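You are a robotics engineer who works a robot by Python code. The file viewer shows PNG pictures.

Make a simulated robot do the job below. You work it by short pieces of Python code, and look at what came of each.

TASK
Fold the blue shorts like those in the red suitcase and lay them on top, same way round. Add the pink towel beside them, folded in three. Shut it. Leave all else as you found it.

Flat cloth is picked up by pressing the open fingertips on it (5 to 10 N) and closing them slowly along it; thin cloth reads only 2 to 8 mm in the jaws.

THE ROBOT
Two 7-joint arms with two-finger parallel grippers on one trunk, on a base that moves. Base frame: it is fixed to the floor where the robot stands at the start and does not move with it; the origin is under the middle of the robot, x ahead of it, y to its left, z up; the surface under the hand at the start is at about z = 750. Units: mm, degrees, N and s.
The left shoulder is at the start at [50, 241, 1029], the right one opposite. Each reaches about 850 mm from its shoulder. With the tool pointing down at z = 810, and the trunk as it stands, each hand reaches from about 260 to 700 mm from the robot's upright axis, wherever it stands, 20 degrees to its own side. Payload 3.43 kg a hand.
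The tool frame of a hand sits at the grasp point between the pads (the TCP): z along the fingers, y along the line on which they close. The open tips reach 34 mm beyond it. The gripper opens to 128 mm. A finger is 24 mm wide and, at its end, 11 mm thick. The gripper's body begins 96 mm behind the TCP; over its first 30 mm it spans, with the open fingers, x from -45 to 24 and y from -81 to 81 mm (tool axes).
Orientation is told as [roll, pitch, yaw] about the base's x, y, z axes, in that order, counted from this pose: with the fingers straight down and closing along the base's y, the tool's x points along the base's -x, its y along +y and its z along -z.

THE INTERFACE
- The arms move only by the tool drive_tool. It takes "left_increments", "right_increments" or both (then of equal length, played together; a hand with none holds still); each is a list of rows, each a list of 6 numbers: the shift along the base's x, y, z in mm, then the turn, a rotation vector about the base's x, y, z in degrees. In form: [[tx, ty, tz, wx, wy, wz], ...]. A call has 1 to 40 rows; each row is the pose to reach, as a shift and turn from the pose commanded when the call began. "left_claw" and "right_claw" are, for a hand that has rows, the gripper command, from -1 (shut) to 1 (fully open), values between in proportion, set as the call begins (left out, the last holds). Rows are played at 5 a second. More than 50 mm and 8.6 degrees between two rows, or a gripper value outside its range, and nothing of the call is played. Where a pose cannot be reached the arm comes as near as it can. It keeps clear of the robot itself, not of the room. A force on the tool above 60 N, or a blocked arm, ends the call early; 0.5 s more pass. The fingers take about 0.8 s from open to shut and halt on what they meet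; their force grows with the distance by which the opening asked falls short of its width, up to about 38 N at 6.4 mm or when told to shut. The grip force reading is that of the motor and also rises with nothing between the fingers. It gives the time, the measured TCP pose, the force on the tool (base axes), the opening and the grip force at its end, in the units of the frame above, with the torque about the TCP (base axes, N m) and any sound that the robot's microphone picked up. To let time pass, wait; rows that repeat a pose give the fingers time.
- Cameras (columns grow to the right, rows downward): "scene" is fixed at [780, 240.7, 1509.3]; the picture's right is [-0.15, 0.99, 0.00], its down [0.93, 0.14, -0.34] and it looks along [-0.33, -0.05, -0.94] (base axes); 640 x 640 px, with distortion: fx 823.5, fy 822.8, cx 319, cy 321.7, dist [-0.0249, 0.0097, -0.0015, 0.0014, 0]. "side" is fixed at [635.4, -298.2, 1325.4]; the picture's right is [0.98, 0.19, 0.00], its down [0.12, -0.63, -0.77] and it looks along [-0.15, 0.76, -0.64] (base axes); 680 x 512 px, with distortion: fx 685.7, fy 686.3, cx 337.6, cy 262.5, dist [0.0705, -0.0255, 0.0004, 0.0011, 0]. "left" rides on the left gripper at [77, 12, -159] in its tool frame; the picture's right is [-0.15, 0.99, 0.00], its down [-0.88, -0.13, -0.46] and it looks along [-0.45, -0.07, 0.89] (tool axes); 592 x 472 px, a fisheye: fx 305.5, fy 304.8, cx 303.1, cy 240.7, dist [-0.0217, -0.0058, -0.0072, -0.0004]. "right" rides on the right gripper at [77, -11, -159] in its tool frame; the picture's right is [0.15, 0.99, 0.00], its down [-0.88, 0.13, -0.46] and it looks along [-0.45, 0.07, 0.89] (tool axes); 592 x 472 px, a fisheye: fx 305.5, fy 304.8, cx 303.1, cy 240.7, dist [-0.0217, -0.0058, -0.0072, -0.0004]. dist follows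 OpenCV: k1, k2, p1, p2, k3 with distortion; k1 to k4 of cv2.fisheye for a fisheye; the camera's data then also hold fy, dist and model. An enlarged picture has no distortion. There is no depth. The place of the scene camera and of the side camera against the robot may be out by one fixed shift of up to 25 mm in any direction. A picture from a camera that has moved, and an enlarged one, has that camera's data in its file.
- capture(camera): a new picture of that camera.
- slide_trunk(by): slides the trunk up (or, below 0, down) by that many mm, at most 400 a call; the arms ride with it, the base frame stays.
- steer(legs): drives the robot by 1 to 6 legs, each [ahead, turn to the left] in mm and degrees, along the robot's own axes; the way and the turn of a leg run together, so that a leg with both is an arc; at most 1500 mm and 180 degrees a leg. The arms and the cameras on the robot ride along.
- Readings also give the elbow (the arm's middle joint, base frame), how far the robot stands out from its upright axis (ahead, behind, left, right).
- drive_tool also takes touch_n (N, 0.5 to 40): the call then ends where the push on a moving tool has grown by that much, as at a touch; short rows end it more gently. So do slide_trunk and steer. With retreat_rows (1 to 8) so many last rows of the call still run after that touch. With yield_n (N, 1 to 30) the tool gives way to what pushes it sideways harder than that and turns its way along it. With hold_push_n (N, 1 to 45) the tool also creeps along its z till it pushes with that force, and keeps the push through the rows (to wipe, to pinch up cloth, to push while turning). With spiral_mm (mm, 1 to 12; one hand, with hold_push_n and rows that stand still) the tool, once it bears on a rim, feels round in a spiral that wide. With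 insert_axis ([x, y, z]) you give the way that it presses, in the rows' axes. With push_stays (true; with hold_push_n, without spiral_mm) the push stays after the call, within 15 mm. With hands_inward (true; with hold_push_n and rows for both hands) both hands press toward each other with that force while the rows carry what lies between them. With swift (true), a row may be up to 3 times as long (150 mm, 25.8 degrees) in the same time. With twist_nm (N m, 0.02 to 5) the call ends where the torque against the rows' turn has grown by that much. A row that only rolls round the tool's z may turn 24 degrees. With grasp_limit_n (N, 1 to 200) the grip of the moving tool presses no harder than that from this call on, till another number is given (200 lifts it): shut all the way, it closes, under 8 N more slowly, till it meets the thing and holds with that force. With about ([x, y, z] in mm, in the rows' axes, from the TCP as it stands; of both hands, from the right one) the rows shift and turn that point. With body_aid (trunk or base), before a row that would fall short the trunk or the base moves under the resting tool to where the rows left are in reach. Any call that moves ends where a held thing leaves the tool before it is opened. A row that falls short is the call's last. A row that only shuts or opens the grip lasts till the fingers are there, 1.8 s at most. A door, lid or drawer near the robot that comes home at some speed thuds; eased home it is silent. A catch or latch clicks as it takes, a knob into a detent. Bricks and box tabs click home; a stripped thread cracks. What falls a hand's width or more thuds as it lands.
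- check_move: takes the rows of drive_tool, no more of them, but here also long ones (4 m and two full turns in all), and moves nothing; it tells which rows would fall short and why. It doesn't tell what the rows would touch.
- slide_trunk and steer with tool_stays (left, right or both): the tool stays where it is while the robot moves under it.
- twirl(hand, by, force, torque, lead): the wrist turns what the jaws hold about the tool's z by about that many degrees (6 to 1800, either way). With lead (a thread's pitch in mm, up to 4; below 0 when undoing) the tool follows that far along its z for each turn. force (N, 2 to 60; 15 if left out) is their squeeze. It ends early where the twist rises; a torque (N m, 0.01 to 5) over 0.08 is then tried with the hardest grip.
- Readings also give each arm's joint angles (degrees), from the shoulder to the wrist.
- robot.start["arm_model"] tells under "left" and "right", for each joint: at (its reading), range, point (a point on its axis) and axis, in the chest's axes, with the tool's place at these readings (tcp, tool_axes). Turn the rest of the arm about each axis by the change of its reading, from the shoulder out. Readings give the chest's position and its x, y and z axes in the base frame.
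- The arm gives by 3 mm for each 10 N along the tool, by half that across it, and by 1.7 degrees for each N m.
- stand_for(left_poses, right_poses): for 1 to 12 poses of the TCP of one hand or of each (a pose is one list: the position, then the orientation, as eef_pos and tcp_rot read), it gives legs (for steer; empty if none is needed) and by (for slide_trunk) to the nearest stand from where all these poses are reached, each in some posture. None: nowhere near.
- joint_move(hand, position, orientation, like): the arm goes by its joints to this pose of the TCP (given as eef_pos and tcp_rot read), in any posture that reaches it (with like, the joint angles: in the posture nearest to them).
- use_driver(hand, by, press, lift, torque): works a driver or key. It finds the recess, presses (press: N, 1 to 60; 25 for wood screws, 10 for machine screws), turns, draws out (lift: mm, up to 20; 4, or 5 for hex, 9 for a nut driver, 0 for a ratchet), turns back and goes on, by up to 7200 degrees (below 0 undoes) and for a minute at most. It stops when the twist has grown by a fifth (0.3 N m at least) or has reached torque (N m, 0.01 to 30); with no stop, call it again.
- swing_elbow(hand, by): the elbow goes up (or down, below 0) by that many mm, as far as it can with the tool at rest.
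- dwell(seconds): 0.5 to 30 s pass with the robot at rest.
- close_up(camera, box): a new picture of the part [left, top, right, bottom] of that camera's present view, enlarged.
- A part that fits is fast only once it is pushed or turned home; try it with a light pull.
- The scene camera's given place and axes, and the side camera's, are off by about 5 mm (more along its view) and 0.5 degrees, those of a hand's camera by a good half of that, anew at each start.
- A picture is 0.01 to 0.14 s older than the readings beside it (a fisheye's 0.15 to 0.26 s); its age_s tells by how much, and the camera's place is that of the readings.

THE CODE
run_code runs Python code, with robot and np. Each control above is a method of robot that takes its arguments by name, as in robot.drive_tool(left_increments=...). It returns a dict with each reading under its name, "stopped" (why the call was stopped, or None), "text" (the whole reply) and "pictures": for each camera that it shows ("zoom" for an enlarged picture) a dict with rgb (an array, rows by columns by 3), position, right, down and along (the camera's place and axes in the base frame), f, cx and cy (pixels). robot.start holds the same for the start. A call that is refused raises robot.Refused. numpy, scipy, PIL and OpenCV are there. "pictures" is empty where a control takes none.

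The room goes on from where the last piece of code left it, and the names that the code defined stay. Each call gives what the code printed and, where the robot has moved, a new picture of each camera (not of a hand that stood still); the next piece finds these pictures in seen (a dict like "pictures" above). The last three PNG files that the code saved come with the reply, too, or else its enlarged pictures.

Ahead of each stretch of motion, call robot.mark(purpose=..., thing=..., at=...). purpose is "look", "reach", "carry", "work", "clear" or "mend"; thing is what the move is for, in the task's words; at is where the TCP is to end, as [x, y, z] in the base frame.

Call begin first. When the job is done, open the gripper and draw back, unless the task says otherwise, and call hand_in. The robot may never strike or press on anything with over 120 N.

Request:
begin()

```text
The code runs in /workdir/runs/start0.
time_s: 0.0
left_eef_pos: [353.7, 380.5, 898.1]
left_tcp_rot: [0.1, 0.1, 0.1]
left_ft_force: [0.0, 0.0, 0.0]
left_torque: [0.0, 0.0, 0.0]
left_opening: 127.9
left_finger_force: 0.1
left_joint angles: [63.7, 76.2, -39.1, 117.6, 96.5, -115.3, 40.2]
left_elbow: [134.0, 539.0, 1004.0]
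right_eef_pos: [440.8, -3.8, 945.9]
right_tcp_rot: [0.0, 0.0, -0.1]
right_ft_force: [0.0, 0.0, 0.0]
right_torque: [0.0, 0.0, 0.0]
right_opening: 127.9
right_finger_force: 0.0
right_joint angles: [97.5, 9.2, -71.4, 83.4, -84.6, 110.4, -103.4]
right_elbow: [356.0, -272.0, 1075.0]
trunk travel left (down, up): [-200.0, 201.0]
robot x, y, heading: [1.3, 0.7, 0.2]
stands out: [480.0, 280.0, 610.0, 340.0]
chest position: [0.0, -0.0, 1028.7]
chest axes: [[1.0, 0.0, 0.0], [0.0, 1.0, 0.0], [0.0, 0.0, 1.0]]
at 0 s; pictures: scene, right, left, side
```

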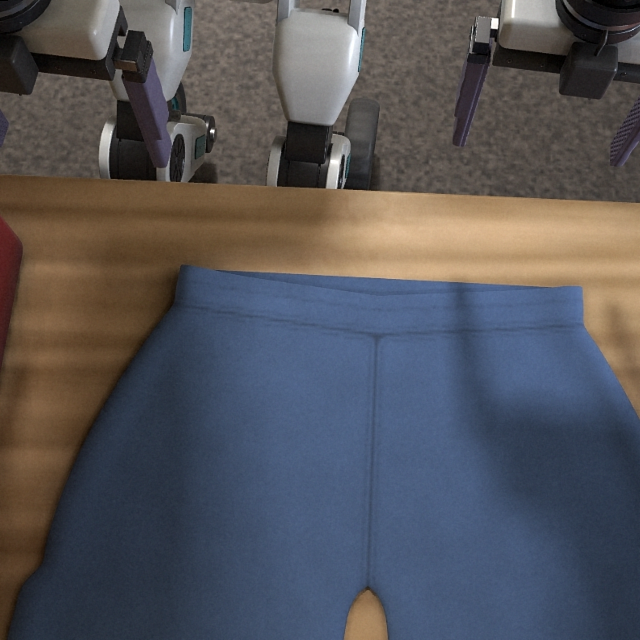

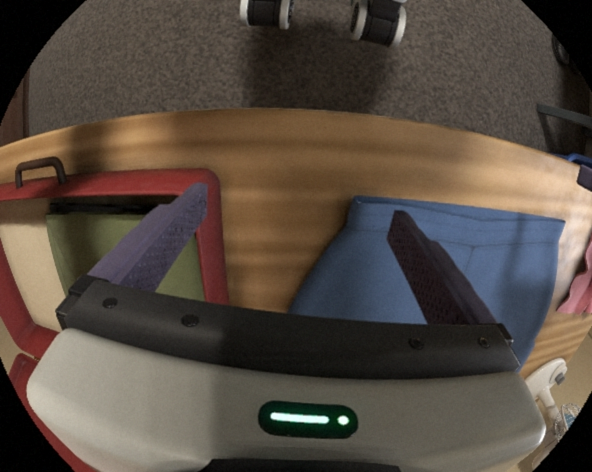

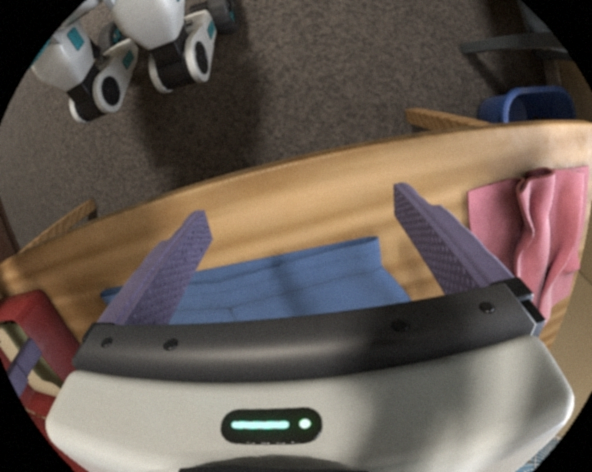

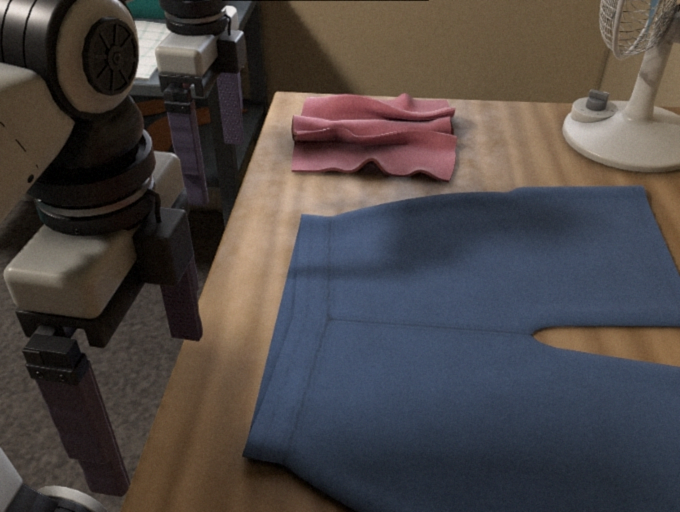

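```python
print(robot.start.keys())
for k,v in robot.start['pictures'].items():
    print(k,{a:(b if a!='rgb' else b.shape) for a,b in v.items()})
print(robot.start['arm_model'])
print([m for m in dir(robot) if not m.startswith('_')])
r=robot.close_up(camera='right',box=[0,130,260,390])
print(r.keys()); print(r['text'])
print({a:(b if a!='rgb' else b.shape) for a,b in r['pictures']['zoom'].items()})
```

```text
dict_keys(['stopped', 'text', 'time_s', 'left_eef_pos', 'left_tcp_rot', 'left_ft_force', 'left_torque', 'left_opening', 'left_finger_force', 'left_joint angles', 'left_elbow', 'right_eef_pos', 'right_tcp_rot', 'right_ft_force', 'right_torque', 'right_opening', 'right_finger_force', 'right_joint angles', 'right_elbow', 'trunk travel left (down, up)', 'robot x, y, heading', 'stands out', 'chest position', 'chest axes', 'pictures', 'arm_model'])
scene {'position': array([ 780. ,  240.7, 1509.3]), 'right': array([-0.1535,  0.9881,  0.    ]), 'down': array([ 0.9305,  0.1446, -0.3366]), 'along': array([-0.3326, -0.0517, -0.9416]), 'f': 823.5, 'cx': 319.0, 'cy': 321.7, 'fy': 822.8, 'dist': array([-0.0249,  0.0097, -0.0015,  0.0014,  0.    ]), 'model': 'radial', 'age_s': 0.03, 'rgb': (640, 640, 3)}
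right {'position': array([ 363.5,  -14.7, 1105.3]), 'right': array([-0.1441,  0.9896,  0.0015]), 'down': array([0.8804, 0.1275, 0.4567]), 'along': array([ 0.4517,  0.0672, -0.8896]), 'f': 305.5, 'cx': 303.1, 'cy': 240.7, 'fy': 304.8, 'dist': array([-0.0217, -0.0058, -0.0072, -0.0004]), 'model': 'fisheye', 'age_s': 0.258, 'rgb': (472, 592, 3)}
left {'position': array([ 277.7,  391.4, 1057. ]), 'right': array([0.1449, 0.9894, 0.0022]), 'down': array([ 0.8813, -0.1301,  0.4543]), 'along': array([ 0.4499, -0.0639, -0.8908]), 'f': 305.5, 'cx': 303.1, 'cy': 240.7, 'fy': 304.8, 'dist': array([-0.0217, -0.0058, -0.0072, -0.0004]), 'model': 'fisheye', 'age_s': 0.245, 'rgb': (472, 592, 3)}
side {'position': array([ 635.4, -298.2, 1325.4]), 'right': array([0.9812, 0.1928, 0.    ]), 'down': array([ 0.1231, -0.6267, -0.7695]), 'along': array([-0.1483,  0.755 , -0.6387]), 'f': 685.7, 'cx': 337.6, 'cy': 262.5, 'fy': 686.3, 'dist': array([ 0.0705, -0.0255,  0.0004,  0.0011,  0.    ]), 'model': 'radial', 'age_s': 0.032, 'rgb': (512, 680, 3)}
{'left': {'at': [63.72, 76.2, -39.12, 117.56, 96.5, -115.26, 40.16], 'range': [[-66.0, 170.0], [-23.0, 147.0], [-147.0, 147.0], [2.0, 144.0], [-164.0, 164.0], [-115.0, 115.0], [-172.0, 172.0]], 'point': [[50.0, 176.7, 0.0], [50.0, 241.1, 0.0], [69.9, 331.5, -9.8], [134.2, 539.2, -24.3], [212.7, 499.1, 18.6], [354.0, 380.2, 105.3], [353.9, 380.3, 50.3]], 'axis': [[0.0, -1.0, 0.0], [0.4428, 0.0, 0.8966], [-0.2139, -0.9711, 0.1056], [0.3962, -0.1851, -0.8993], [-0.6926, 0.5828, -0.4251], [-0.6437, -0.7652, -0.0003], [0.0012, -0.0014, 1.0]], 'slides': [False, False, False, False, False, False, False], 'tcp': [353.7, 380.5, -130.7], 'tool_axes': [[-1.0, -0.0015, 0.0012], [-0.0015, 1.0, 0.0014], [-0.0012, 0.0014, -1.0]]}, 'right': {'at': [97.5, 9.19, -71.36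, 83.45, -84.55, 110.37, -103.4], 'range': [[-66.0, 170.0], [-23.0, 147.0], [-147.0, 147.0], [2.0, 144.0], [-164.0, 164.0], [-115.0, 115.0], [-172.0, 172.0]], 'point': [[50.0, -176.8, 0.0], [50.0, -241.2, 0.0], [141.0, -256.0, 12.0], [355.6, -272.0, 46.7], [395.8, -189.8, 82.0], [440.6, -4.0, 153.2], [440.6, -3.9, 98.2]], 'axis': [[0.0, -1.0, 0.0], [0.1305, 0.0, -0.9915], [0.9787, -0.1598, 0.1288], [-0.1743, -0.3155, 0.9328], [0.2194, 0.911, 0.3491], [-0.9722, 0.2343, -0.0006], [0.0008, 0.0009, -1.0]], 'slides': [False, False, False, False, False, False, False], 'tcp': [440.8, -3.8, -82.8], 'tool_axes': [[-1.0, 0.0026, -0.0008], [0.0026, 1.0, 0.0009], [0.0008, 0.0009, -1.0]]}}
['Refused', 'start']
dict_keys(['stopped', 'text', '0.68 times; it has an f, cx and cy of its own', 'pictures'])
0.68 times; it has an f, cx and cy of its own
{'position': array([ 363.5,  -14.7, 1105.3]), 'right': array([-0.1441,  0.9896,  0.0015]), 'down': array([0.8804, 0.1275, 0.4567]), 'along': array([ 0.4517,  0.0672, -0.8896]), 'f': 208.4, 'cx': 446.6, 'cy': 145.0, 'age_s': 0.258, 'rgb': (592, 592, 3)}
at 0 s; pictures: 002_zoom.png
```

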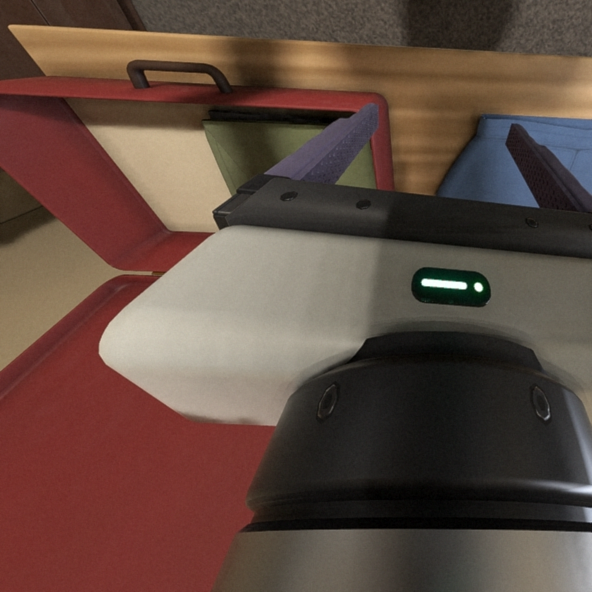

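```python
import cv2, numpy as np
from PIL import Image, ImageDraw
from scipy.spatial.transform import Rotation as Rot
np.set_printoptions(suppress=True,precision=1,linewidth=150)
def camK(c): return np.array([[c['f'],0,c['cx']],[0,c.get('fy',c['f']),c['cy']],[0,0,1.]])
def camR(c): return np.array([c['right'],c['down'],c['along']])
def proj(c,P):
    P=np.asarray(P,float).reshape(-1,3)
    q=(P-c['position'])@camR(c).T
    m=c.get('model')
    fy=c.get('fy',c['f'])
    if m=='fisheye':
        r=np.hypot(q[:,0],q[:,1]); th=np.arctan2(r,q[:,2]); k=c['dist']
        thd=th*(1+k[0]*th**2+k[1]*th**4+k[2]*th**6+k[3]*th**8)
        s=thd/np.maximum(r,1e-9)
        u=np.stack([c['f']*q[:,0]*s+c['cx'],fy*q[:,1]*s+c['cy']],1)
        u[th>1.35]=-1e4
        return u
    x=q[:,0]/q[:,2]; y=q[:,1]/q[:,2]
    if m=='radial':
        k1,k2,p1,p2,k3=c['dist']; r2=x*x+y*y; g=1+k1*r2+k2*r2**2+k3*r2**3
        xd=x*g+2*p1*x*y+p2*(r2+2*x*x); yd=y*g+p1*(r2+2*y*y)+2*p2*x*y
        bad=r2>1.0
        x,y=xd,yd
    else: bad=np.zeros(len(x),bool)
    u=np.stack([c['f']*x+c['cx'],fy*y+c['cy']],1)
    u[(q[:,2]<=0)|bad]=-1e4
    return u
def ray(c,uv):
    uv=np.asarray(uv,float).reshape(-1,1,2)
    m=c.get('model')
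    if m=='fisheye':
        x=(uv[:,0,0]-c['cx'])/c['f']; y=(uv[:,0,1]-c['cy'])/c['fy']; thd=np.hypot(x,y); k=c['dist']; th=thd.copy()
        for _ in range(30):
            f=th*(1+k[0]*th**2+k[1]*th**4+k[2]*th**6+k[3]*th**8)-thd
            df=1+3*k[0]*th**2+5*k[1]*th**4+7*k[2]*th**6+9*k[3]*th**8
            th-=f/df
        s=np.sin(th)/np.maximum(thd,1e-9)
        d=np.stack([x*s,y*s,np.cos(th)],1)
    elif m=='radial':
        n=cv2.undistortPoints(uv,camK(c),np.array(c['dist'],float))[:,0]
        d=np.c_[n,np.ones(len(n))]
    else:
        d=np.stack([(uv[:,0,0]-c['cx'])/c['f'],(uv[:,0,1]-c['cy'])/c.get('fy',c['f']),np.ones(len(uv))],1)
    d=d@camR(c)
    return d/np.linalg.norm(d,axis=1,keepdims=True)
def onz(c,uv,z=750):
    d=ray(c,uv); t=(z-c['position'][2])/d[:,2]
    return c['position']+d*t[:,None]
def tri(*obs):
    A=np.zeros((3,3)); b=np.zeros(3)
    for c,uv in obs:
        d=ray(c,uv)[0]; M=np.eye(3)-np.outer(d,d); A+=M; b+=M@c['position']
    p=np.linalg.solve(A,b)
    res=[np.linalg.norm(np.cross(p-c['position'],ray(c,uv)[0])) for c,uv in obs]
    return p,np.array(res)
def ortho(c,xr,yr,z=750,s=1.0,grid=50,name=None,gain=1.0):
    # picture: up = +x, left = +y
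    xs=np.arange(xr[1],xr[0],-1/s); ys=np.arange(yr[1],yr[0],-1/s)
    X,Y=np.meshgrid(xs,ys,indexing='ij')
    u=proj(c,np.stack([X.ravel(),Y.ravel(),np.full(X.size,z)],1)).astype(np.float32)
    im=cv2.remap(c['rgb'],u[:,0].reshape(X.shape),u[:,1].reshape(X.shape),cv2.INTER_CUBIC)
    im=np.clip(im*float(gain),0,255).astype(np.uint8)
    I=Image.fromarray(im); D=ImageDraw.Draw(I,'RGBA')
    if grid:
        for x in range(int(np.ceil(xr[0]/grid)*grid),int(xr[1])+1,grid):
            r=(xr[1]-x)*s; D.line([(0,r),(I.width,r)],fill=(255,255,255,70)); D.text((1,r-10),str(x),fill=(255,255,0,255))
        for y in range(int(np.ceil(yr[0]/grid)*grid),int(yr[1])+1,grid):
            q=(yr[1]-y)*s; D.line([(q,0),(q,I.height)],fill=(255,255,255,70)); D.text((q+1,1),str(y),fill=(0,255,255,255))
    if name: I.save(name)
    return I
S0=robot.start['pictures']
ortho(S0['side'],(250,1100),(-100,1100),s=0.9,name='o_side.png')
ortho(S0['scene'],(250,1000),(-200,600),s=1,name='o_scene.png')
ortho(S0['right'],(250,1000),(-800,600),s=0.8,name='o_right.png')
```

```text
at 0 s; pictures: o_side.png, o_scene.png, o_right.png
```

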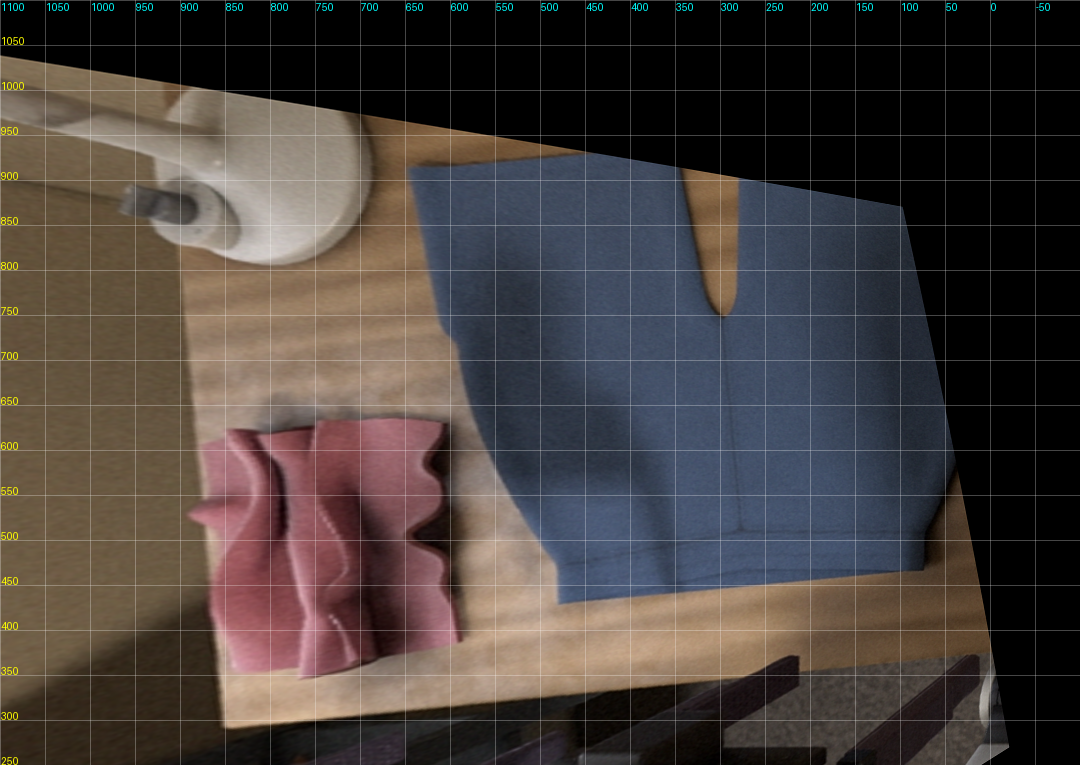

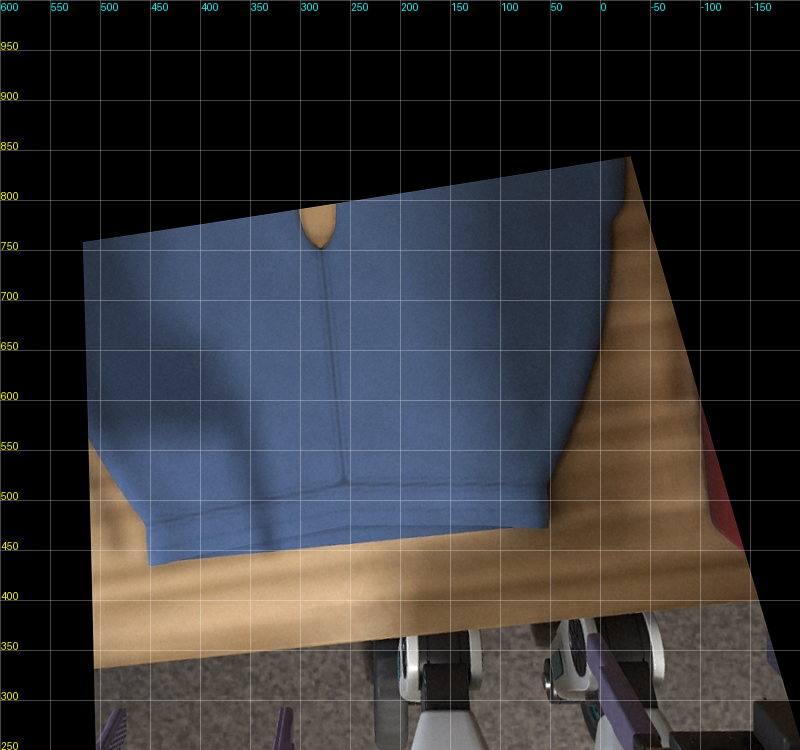

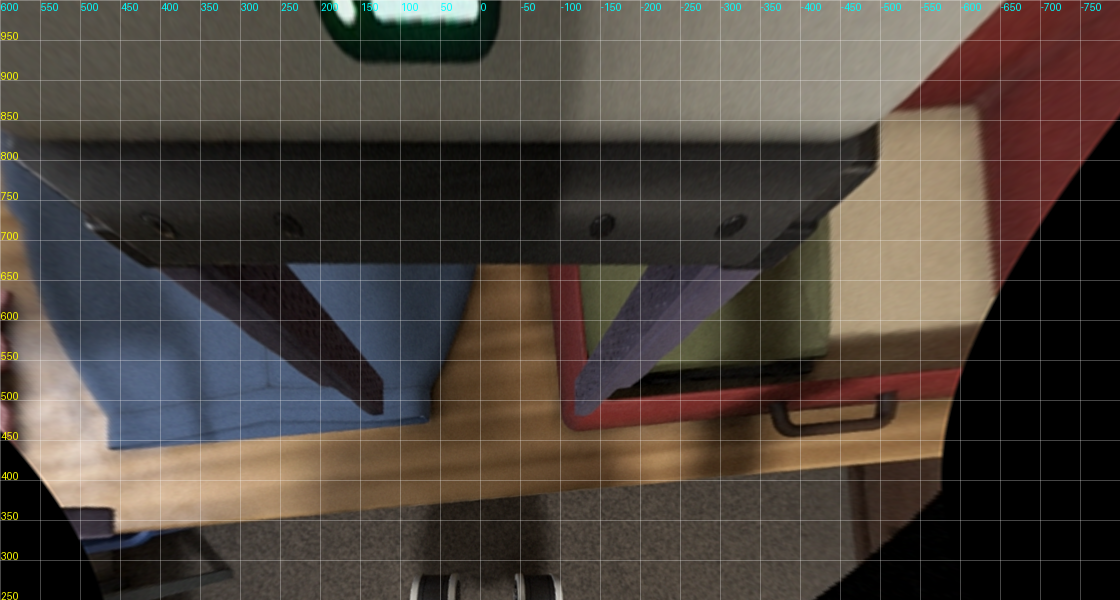

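```python
a=robot.close_up(camera='right',box=[30,160,230,330])['pictures']['zoom']
b=robot.close_up(camera='side',box=[270,70,480,200])['pictures']['zoom']
c=robot.close_up(camera='left',box=[0,270,130,420])['pictures']['zoom']
Z0=dict(right=a,side=b,left=c)
```

```text
at 0 s; pictures: 003_zoom.png, 004_zoom.png, 005_zoom.png
```

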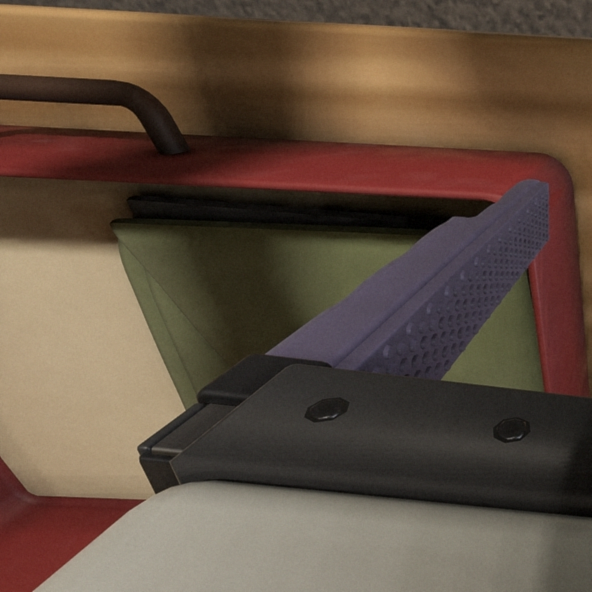

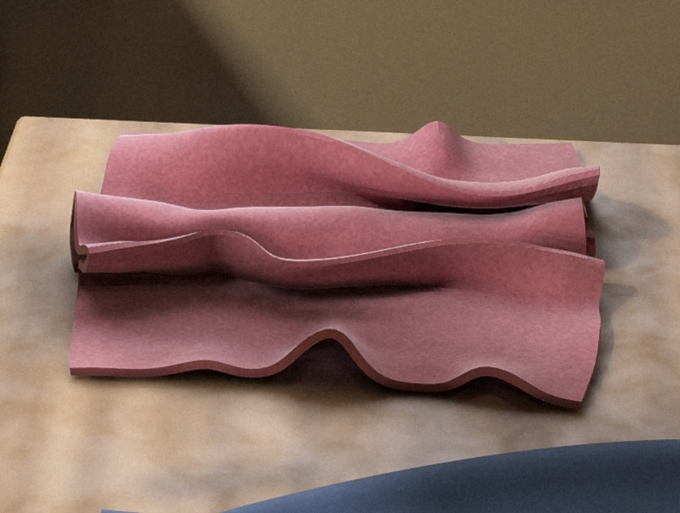

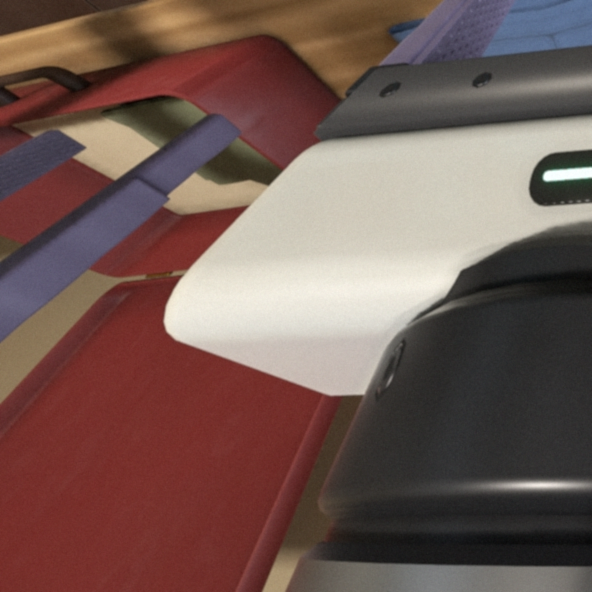

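```python
ST=dict(robot.start)
def upd(r):
    global ST,LAST
    LAST=r
    for k,v in r.items():
        if k not in('pictures',): ST[k]=v
    return r
def pos(h): return np.array(ST[h+'_eef_pos'],float)
def rot(h): return Rot.from_euler('xyz',ST[h+'_tcp_rot'],degrees=True)
def E(r,p,y): return Rot.from_euler('xyz',[r,p,y],degrees=True)
R0=np.array([[-1,0,0],[0,1,0],[0,0,-1.]])
def axes(R): return R.as_matrix()@R0   # columns: tool x,y,z in base
def show(r=None,hands=('left','right')):
    r=r or LAST
    print('t',r.get('time_s'),'stopped:',r.get('stopped'))
    for h in hands:
        print(h,'p',r.get(h+'_eef_pos'),'r',r.get(h+'_tcp_rot'),'F',r.get(h+'_ft_force'),'open',r.get(h+'_opening'),'g',r.get(h+'_finger_force'),'elb',r.get(h+'_elbow'))
def rows_from(h,poses,p0=None,r0=None):
    p0=pos(h) if p0 is None else p0; r0=rot(h) if r0 is None else r0
    return [list(map(float,np.r_[np.asarray(p)-p0,(R*r0.inv()).as_rotvec(degrees=True)])) for p,R in poses]
def slerp(Ra,Rb,t): return Rot.from_rotvec((Rb*Ra.inv()).as_rotvec()*t)*Ra
def dense(wps,blend=40):
    # polyline with rounded corners; returns dense positions and rotations
    P=[np.asarray(w[0],float) for w in wps]; Rs=[w[1] for w in wps]
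    out=[]
    def pt(i,t): return P[i]+(P[i+1]-P[i])*t, slerp(Rs[i],Rs[i+1],t)
    L=[max(np.linalg.norm(P[i+1]-P[i]),1e-6) for i in range(len(P)-1)]
    for i in range(len(P)-1):
        a=0 if i==0 else min(blend/L[i],0.45); b=1 if i==len(P)-2 else 1-min(blend/L[i],0.45)
        for t in np.linspace(a,b,25): out.append(pt(i,t))
        if i<len(P)-2:
            A,RA=pt(i,b); C,RC=pt(i+1,min(blend/L[i+1],0.45))
            for t in np.linspace(0,1,14)[1:-1]:
                out.append(((1-t)**2*A+2*t*(1-t)*P[i+1]+t*t*C, slerp(slerp(RA,Rs[i+1],t),slerp(Rs[i+1],RC,t),t)))
    return out
def cost(d,step,ang):
    c=[0]
    for (p,R),(q,Q) in zip(d[:-1],d[1:]):
        c.append(c[-1]+max(np.linalg.norm(q-p)/step,np.degrees((Q*R.inv()).magnitude())/ang,1e-9))
    return np.array(c)
def ease(n,k=2):
    w=np.array([min(1,(i+1)/(k+1),(n-i)/(k+1)) for i in range(n)],float)
    return np.cumsum(w)/w.sum(), w.sum()
def resample(d,c,s):
    out=[]
    for x in s*c[-1]:
        i=min(max(np.searchsorted(c,x)-1,0),len(d)-2); t=np.clip((x-c[i])/(c[i+1]-c[i]),0,1)
        out.append((d[i][0]+(d[i+1][0]-d[i][0])*t, slerp(d[i][1],d[i+1][1],t)))
    return out
def plan(left=None,right=None,step=38,ang=7,blend=40,k=1):
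    D={}
    for h,w in(('left',left),('right',right)):
        if w is None: continue
        ws=[(pos(h),rot(h))]
        for x in w:
            ws.append((np.asarray(x[0],float),x[1] if x[1] is not None else ws[-1][1]))
        d=dense(ws,blend); D[h]=(d,cost(d,step,ang))
    need=max(c[-1] for d,c in D.values()); n=1
    while ease(n,k)[1]<need-1e-6: n+=1
    s=ease(n,k)[0]
    return {h+'_increments':rows_from(h,resample(d,c,s)) for h,(d,c) in D.items()}
def chk(**kw):
    r=robot.check_move(**plan(**kw)); print(r['text']); return r
def go(left=None,right=None,step=38,ang=7,blend=40,k=1,quiet=False,**kw):
    p=plan(left,right,step,ang,blend,k)
    r=upd(robot.drive_tool(**p,**kw))
    if not quiet: show(r,[h for h,w in(('left',left),('right',right)) if w is not None])
    return r
chk(right=[([540,-290,1070],E(0,-12,6))])
```

```text
every row is in reach
at 0 s; pictures: scene, side
```

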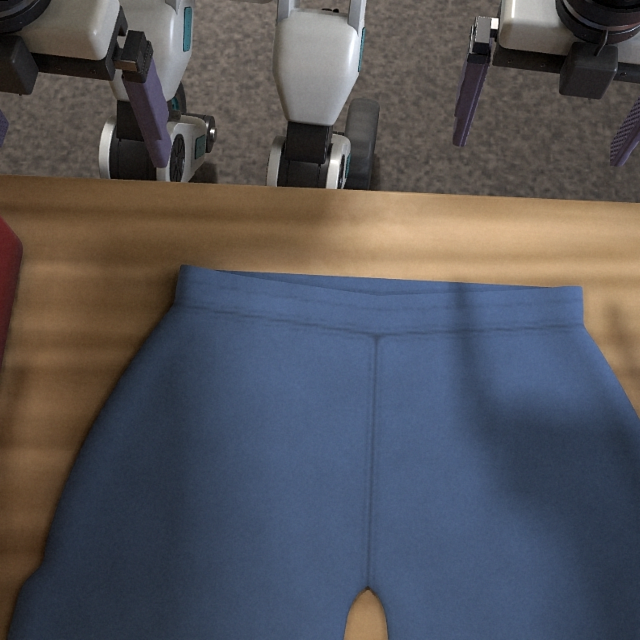

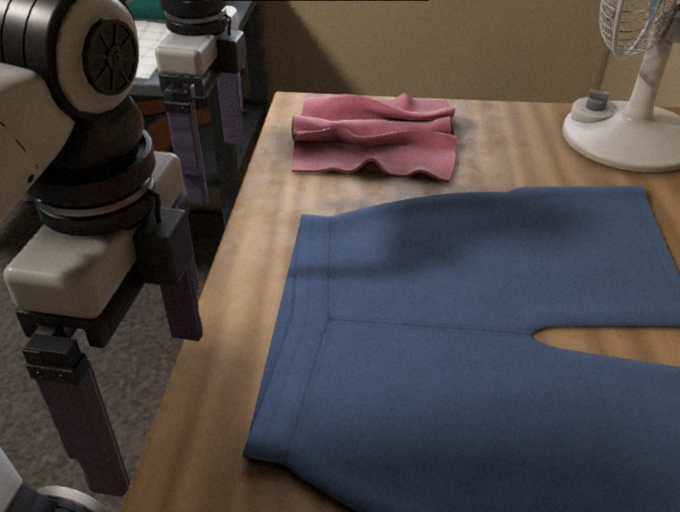

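```python
robot.mark(purpose='look',thing='folded shorts in the red suitcase',at=[570,-250,1000])
r=go(right=[([570,-250,1000],E(0,-13,6))])
P1=r['pictures']; print(P1.keys())
```

```text
t 2.3 stopped: None
right p [570.4, -250.8, 999.9] r [0.2, -13.0, 6.0] F [-0.1, 0.2, -1.6] open 127.9 g 0.1 elb [290.0, -418.0, 1117.0]
dict_keys([])
at 2 s; pictures: scene, right, side
```

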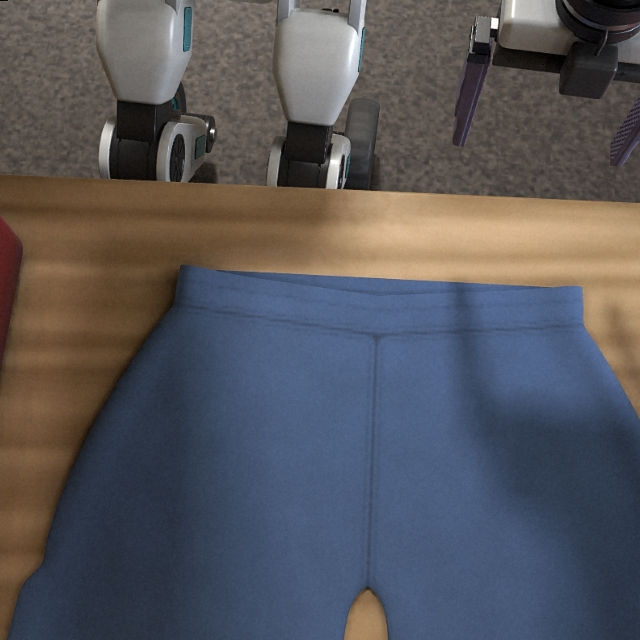

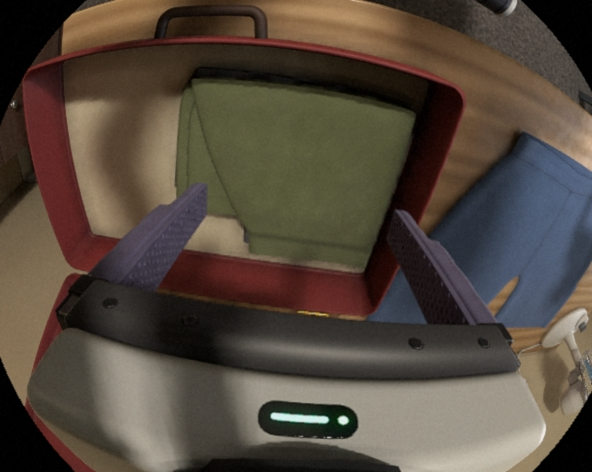

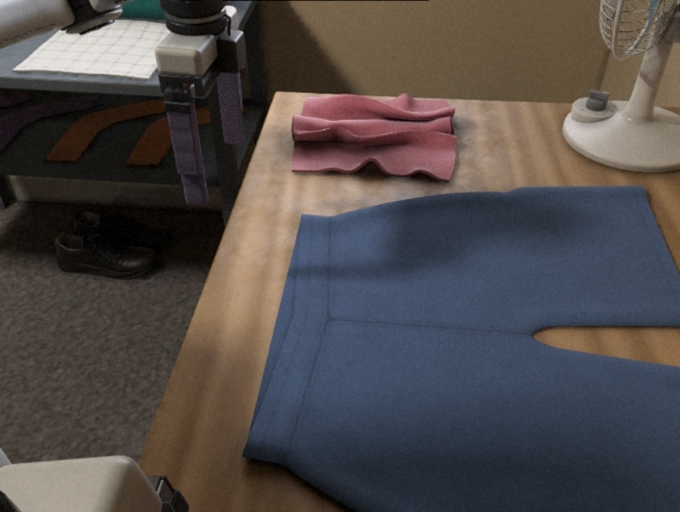

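```python
P1=dict(seen)
def zoom(cam,box,name=None,gain=1.0,gamma=1.0):
    z=robot.close_up(camera=cam,box=box)['pictures']['zoom']
    if name:
        im=(np.clip((z['rgb']/255.)**gamma*gain,0,1)*255).astype(np.uint8)
        Image.fromarray(im).resize((im.shape[1]*3//2,im.shape[0]*3//2),Image.LANCZOS).save(name)
    return z
Z1=zoom('right',[165,45,425,305],'a.png',1.5,0.8)
Z1b=zoom('right',[165,55,285,175],'b.png',1.6,0.7)
Z1c=zoom('right',[170,160,290,280],'c.png',1.5,0.8)
```

```text
at 2 s; pictures: a.png, b.png, c.png
```

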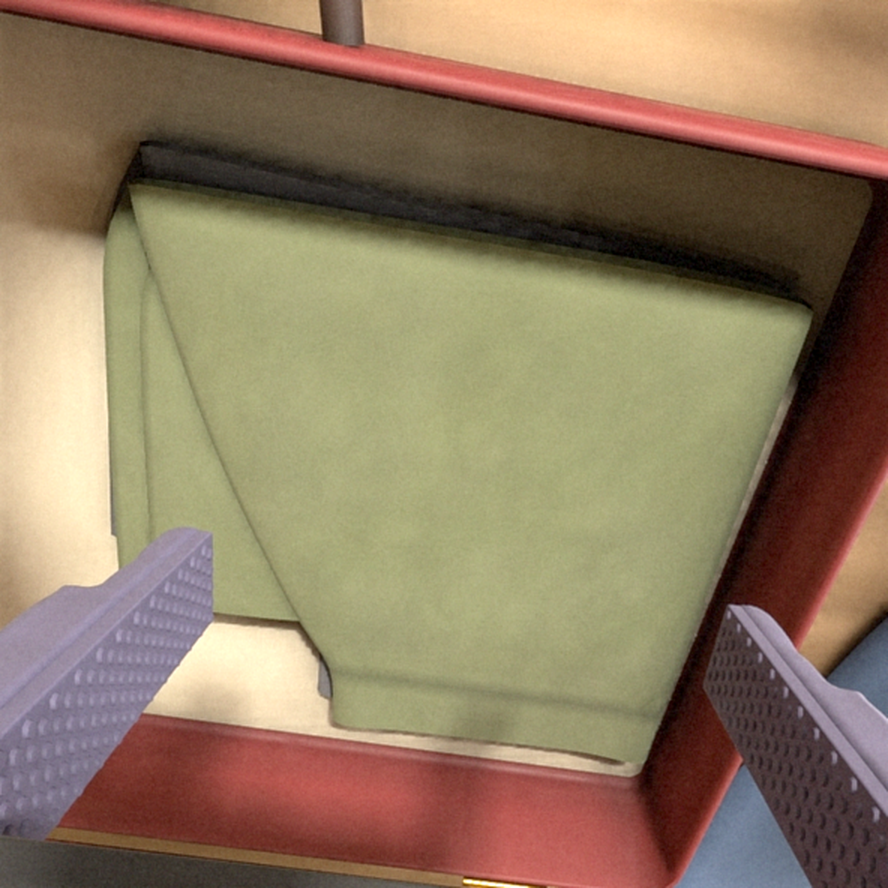

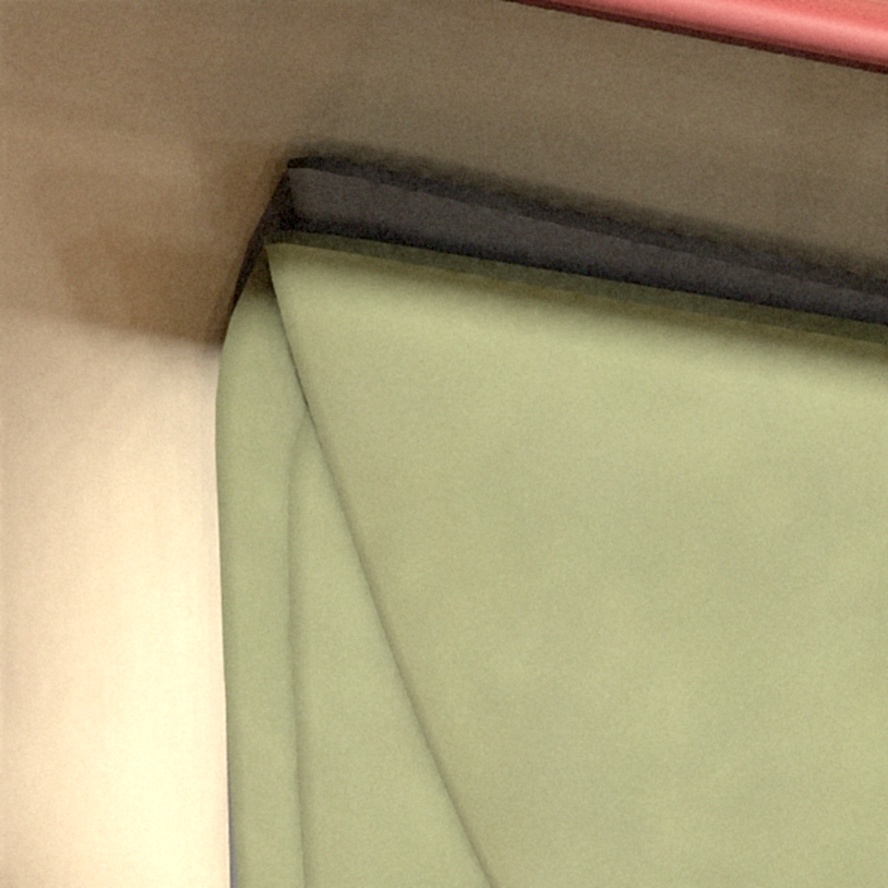

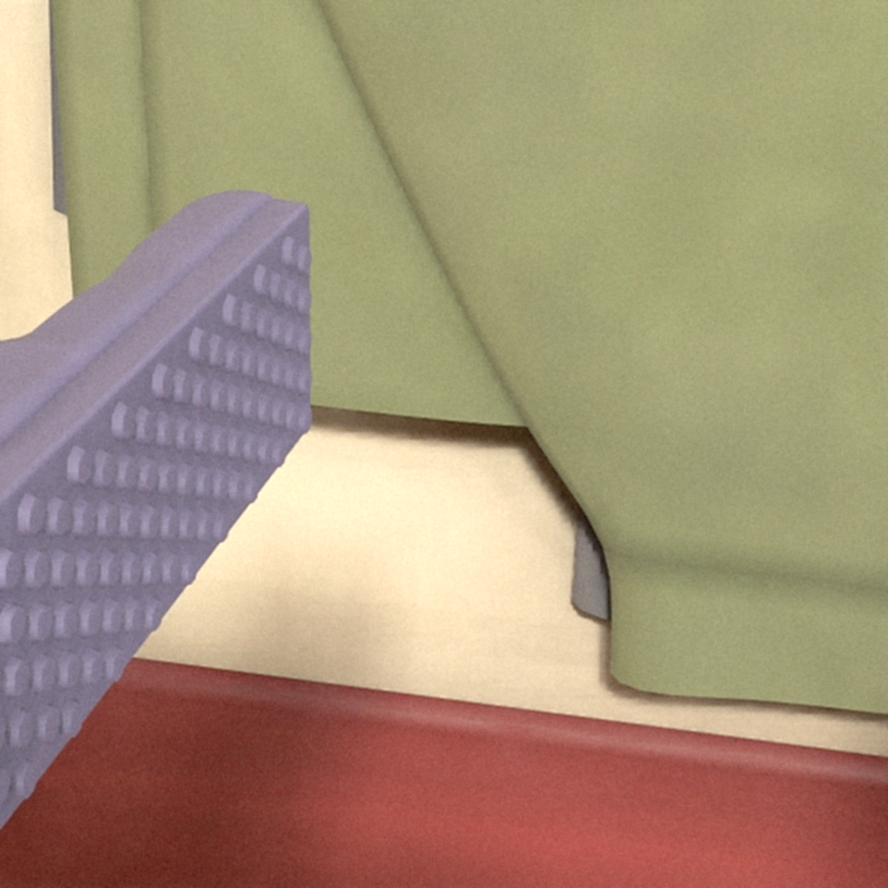

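```python
ortho(Z1,(480,900),(-520,-80),z=780,s=2,name='a.png',gain=1.6)
ortho(P1['right'],(350,1100),(-800,700),z=752,s=0.8,name='b.png',gain=1.3)
Z1d=zoom('right',[330,90,450,290],'c.png',1.8,0.7)
print(Z1['position'])
```

```text
[ 461.4 -274.  1137.8]
at 2 s; pictures: a.png, b.png, c.png
```

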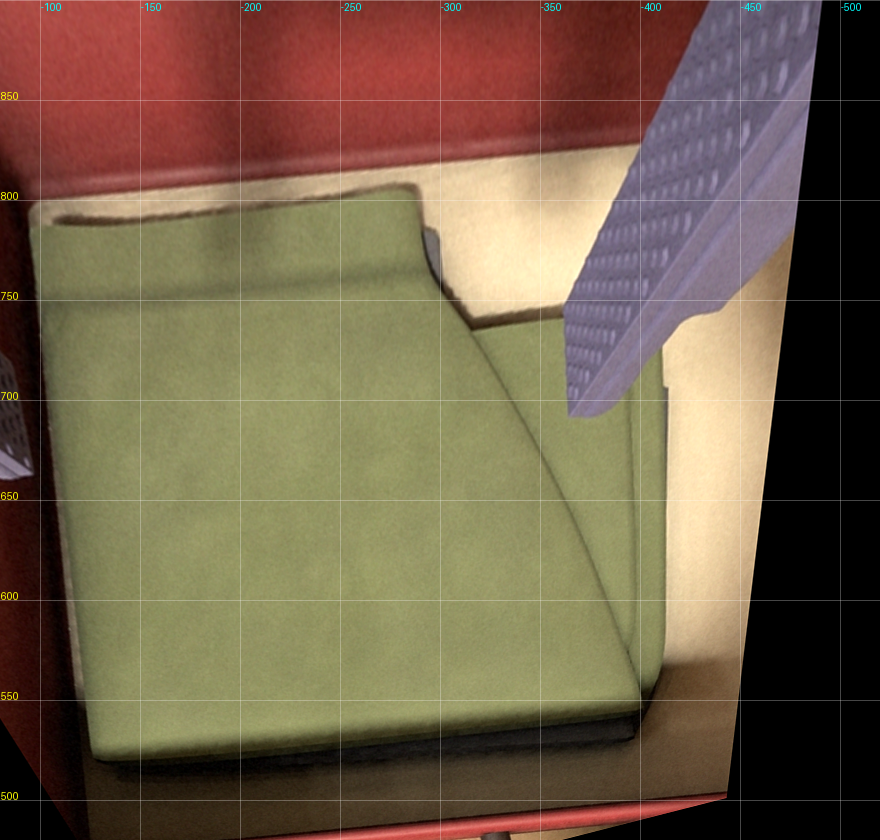

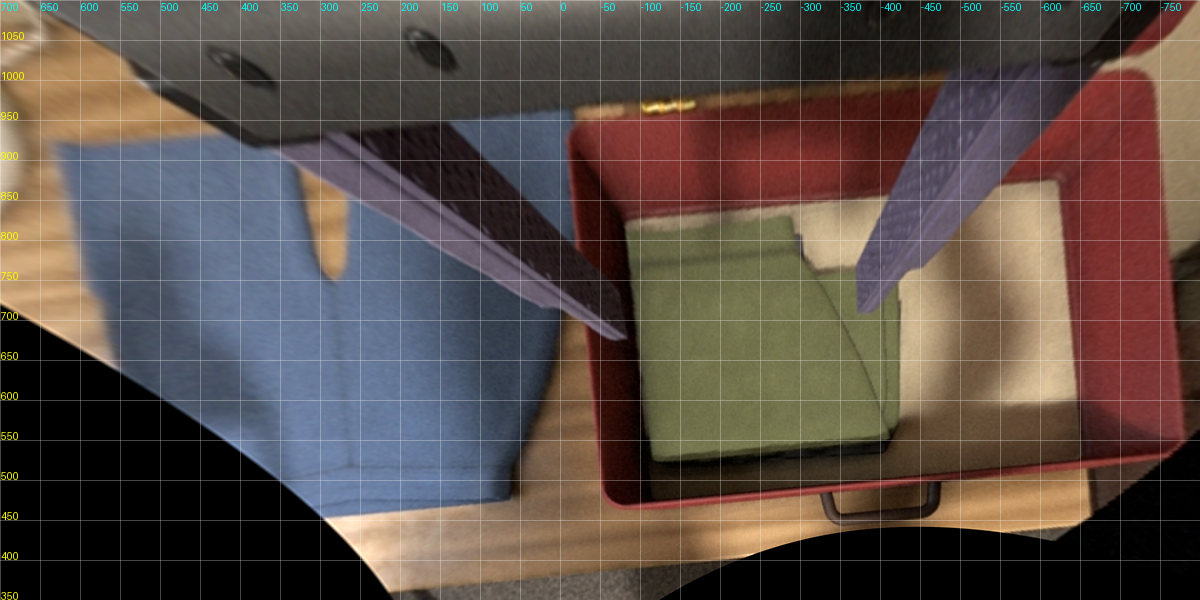

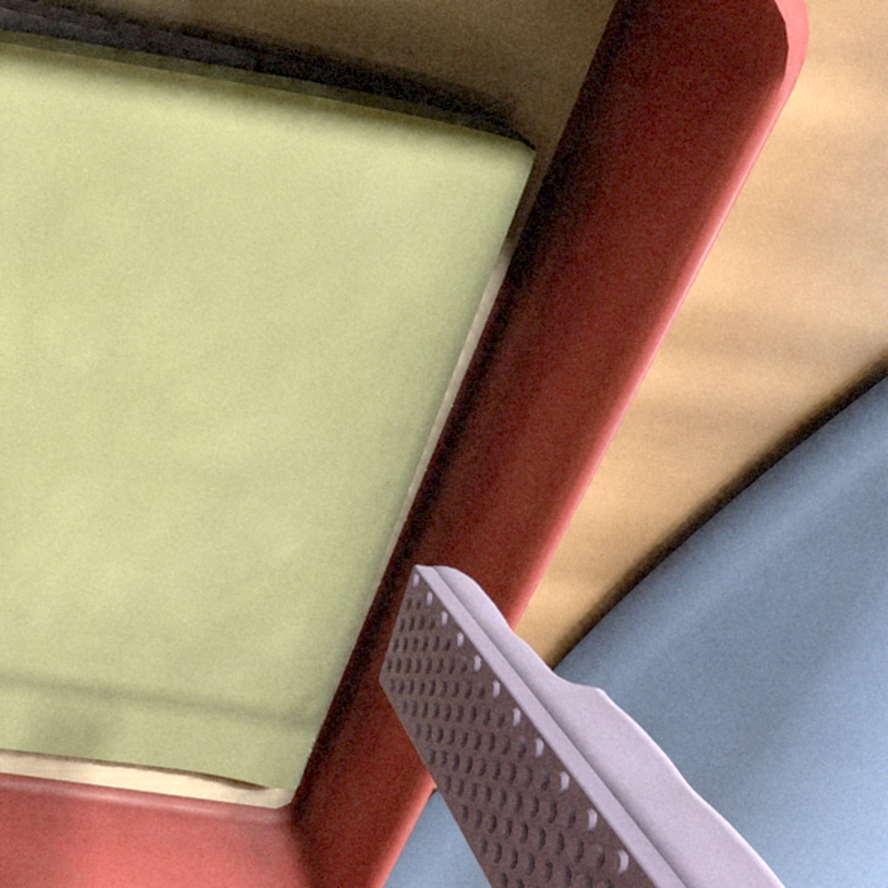

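```python
Zf=zoom('right',[490,280,592,430],'a.png',1.3,0.9)
Zl=zoom('left',[20,0,260,150],'b.png',1.6,0.8)
Zs=zoom('side',[540,0,680,190],'c.png',1.2,0.9)
print(ST['stands out'])
print(onz(S0['right'],[[265,28],[378,44]],z=100), onz(S0['left'],[[100,120],[180,90]],z=100))
print(tri((S0['right'],[378,44]),(S0['left'],[180,90])))
```

```text
[600.0, 280.0, 610.0, 480.0]
[[ 140.7 -167.4  100. ]
 [ 135.1  196.8  100. ]] [[ 168.8 -331.5  100. ]
 [ 168.1   12.5  100. ]]
(array([203.4, 132.8, 403.6]), array([0.6, 0.6]))
at 2 s; pictures: a.png, b.png, c.png
```

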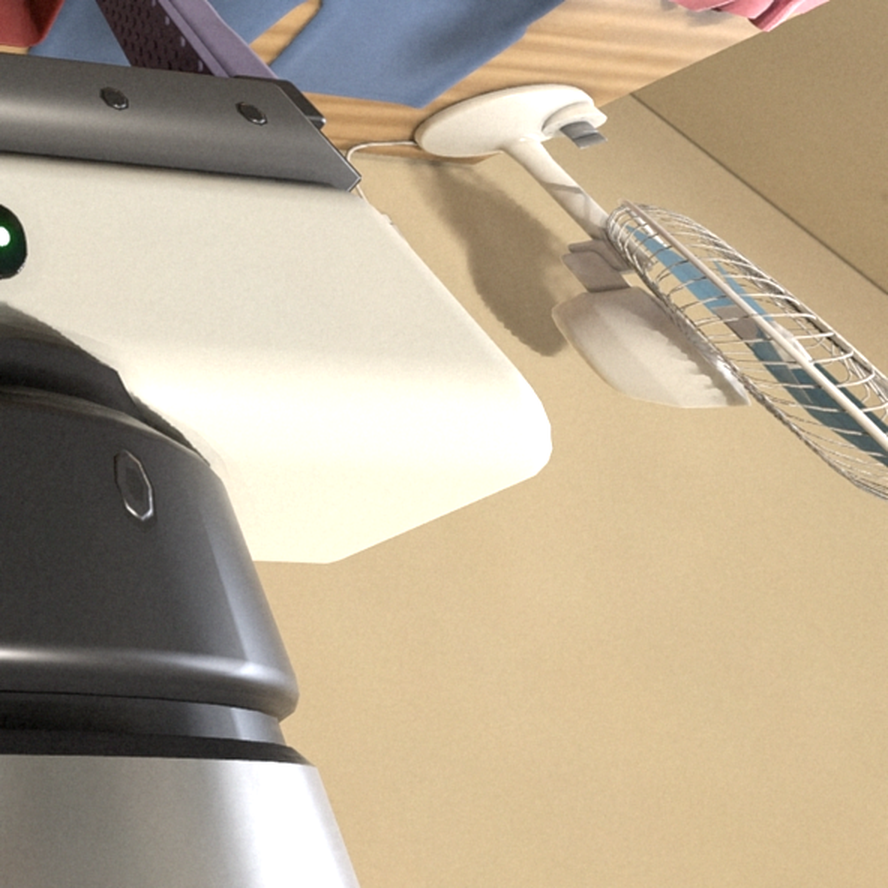

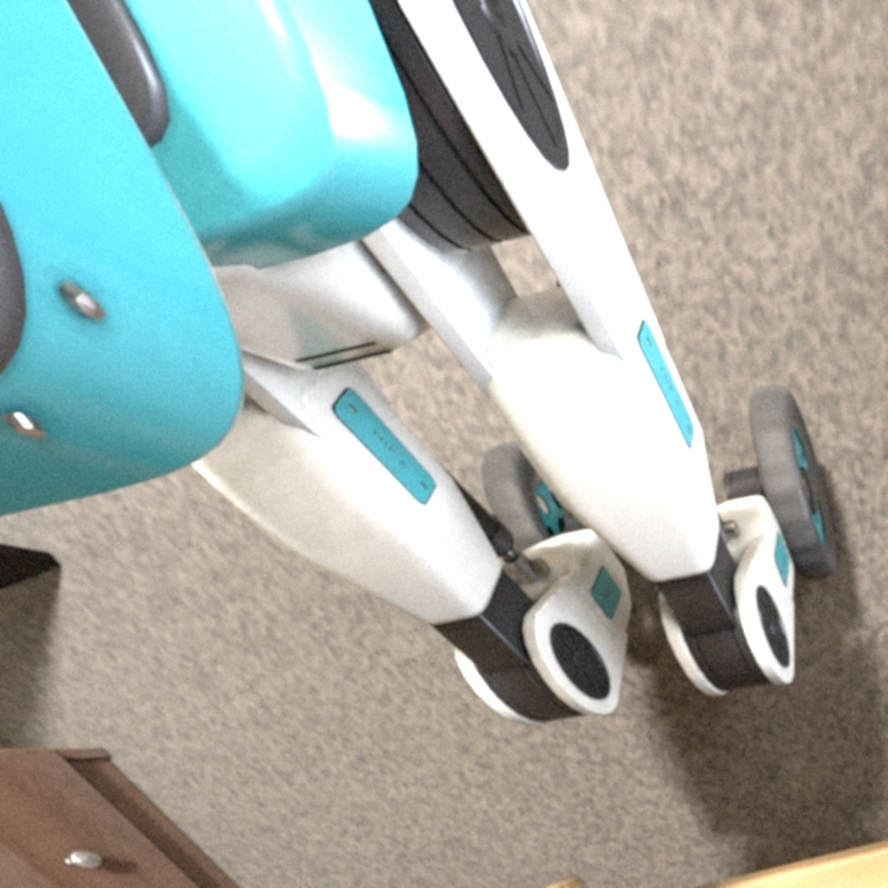

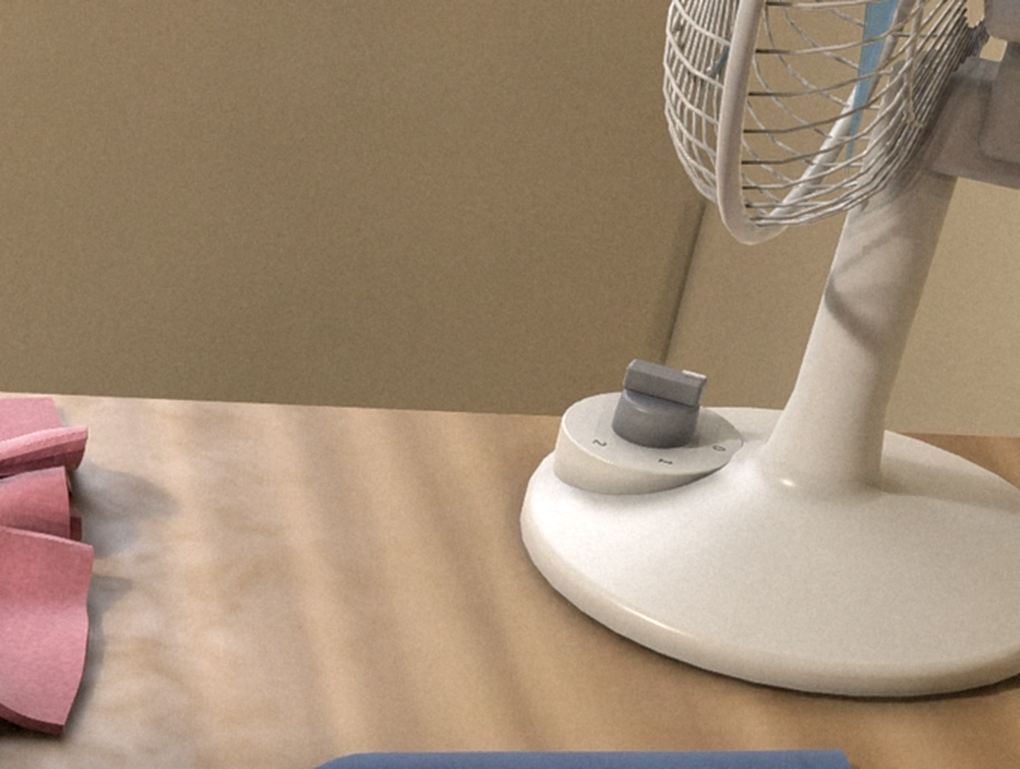

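```python
# cage bottom: side zoom px (750,240)/1.5 ; right zoom px (622,205)/1.5
print(tri((Zs,[750/1.5,240/1.5]),(Zf,[624/1.5,205/1.5])))
print('knob',tri((Zs,[665/1.5,372/1.5]),(Zf,[590/1.5,142/1.5])))
print('stem',tri((Zs,[825/1.5,470/1.5]),(Zf,[522/1.5,142/1.5])))
Zr=zoom('right',[380,0,592,130],'a.png',1.5,0.8)
Zl2=zoom('left',[0,0,200,200],'b.png',1.5,0.8)
Zf2=zoom('right',[530,330,592,450],'c.png',1.2,0.9)
```

```text
(array([853.7, 728. , 904.6]), array([3.1, 3.1]))
knob (array([852.3, 801.8, 816. ]), array([5.2, 5.2]))
stem (array([919. , 798.3, 785.3]), array([1.2, 1.2]))
at 2 s; pictures: a.png, b.png, c.png
```

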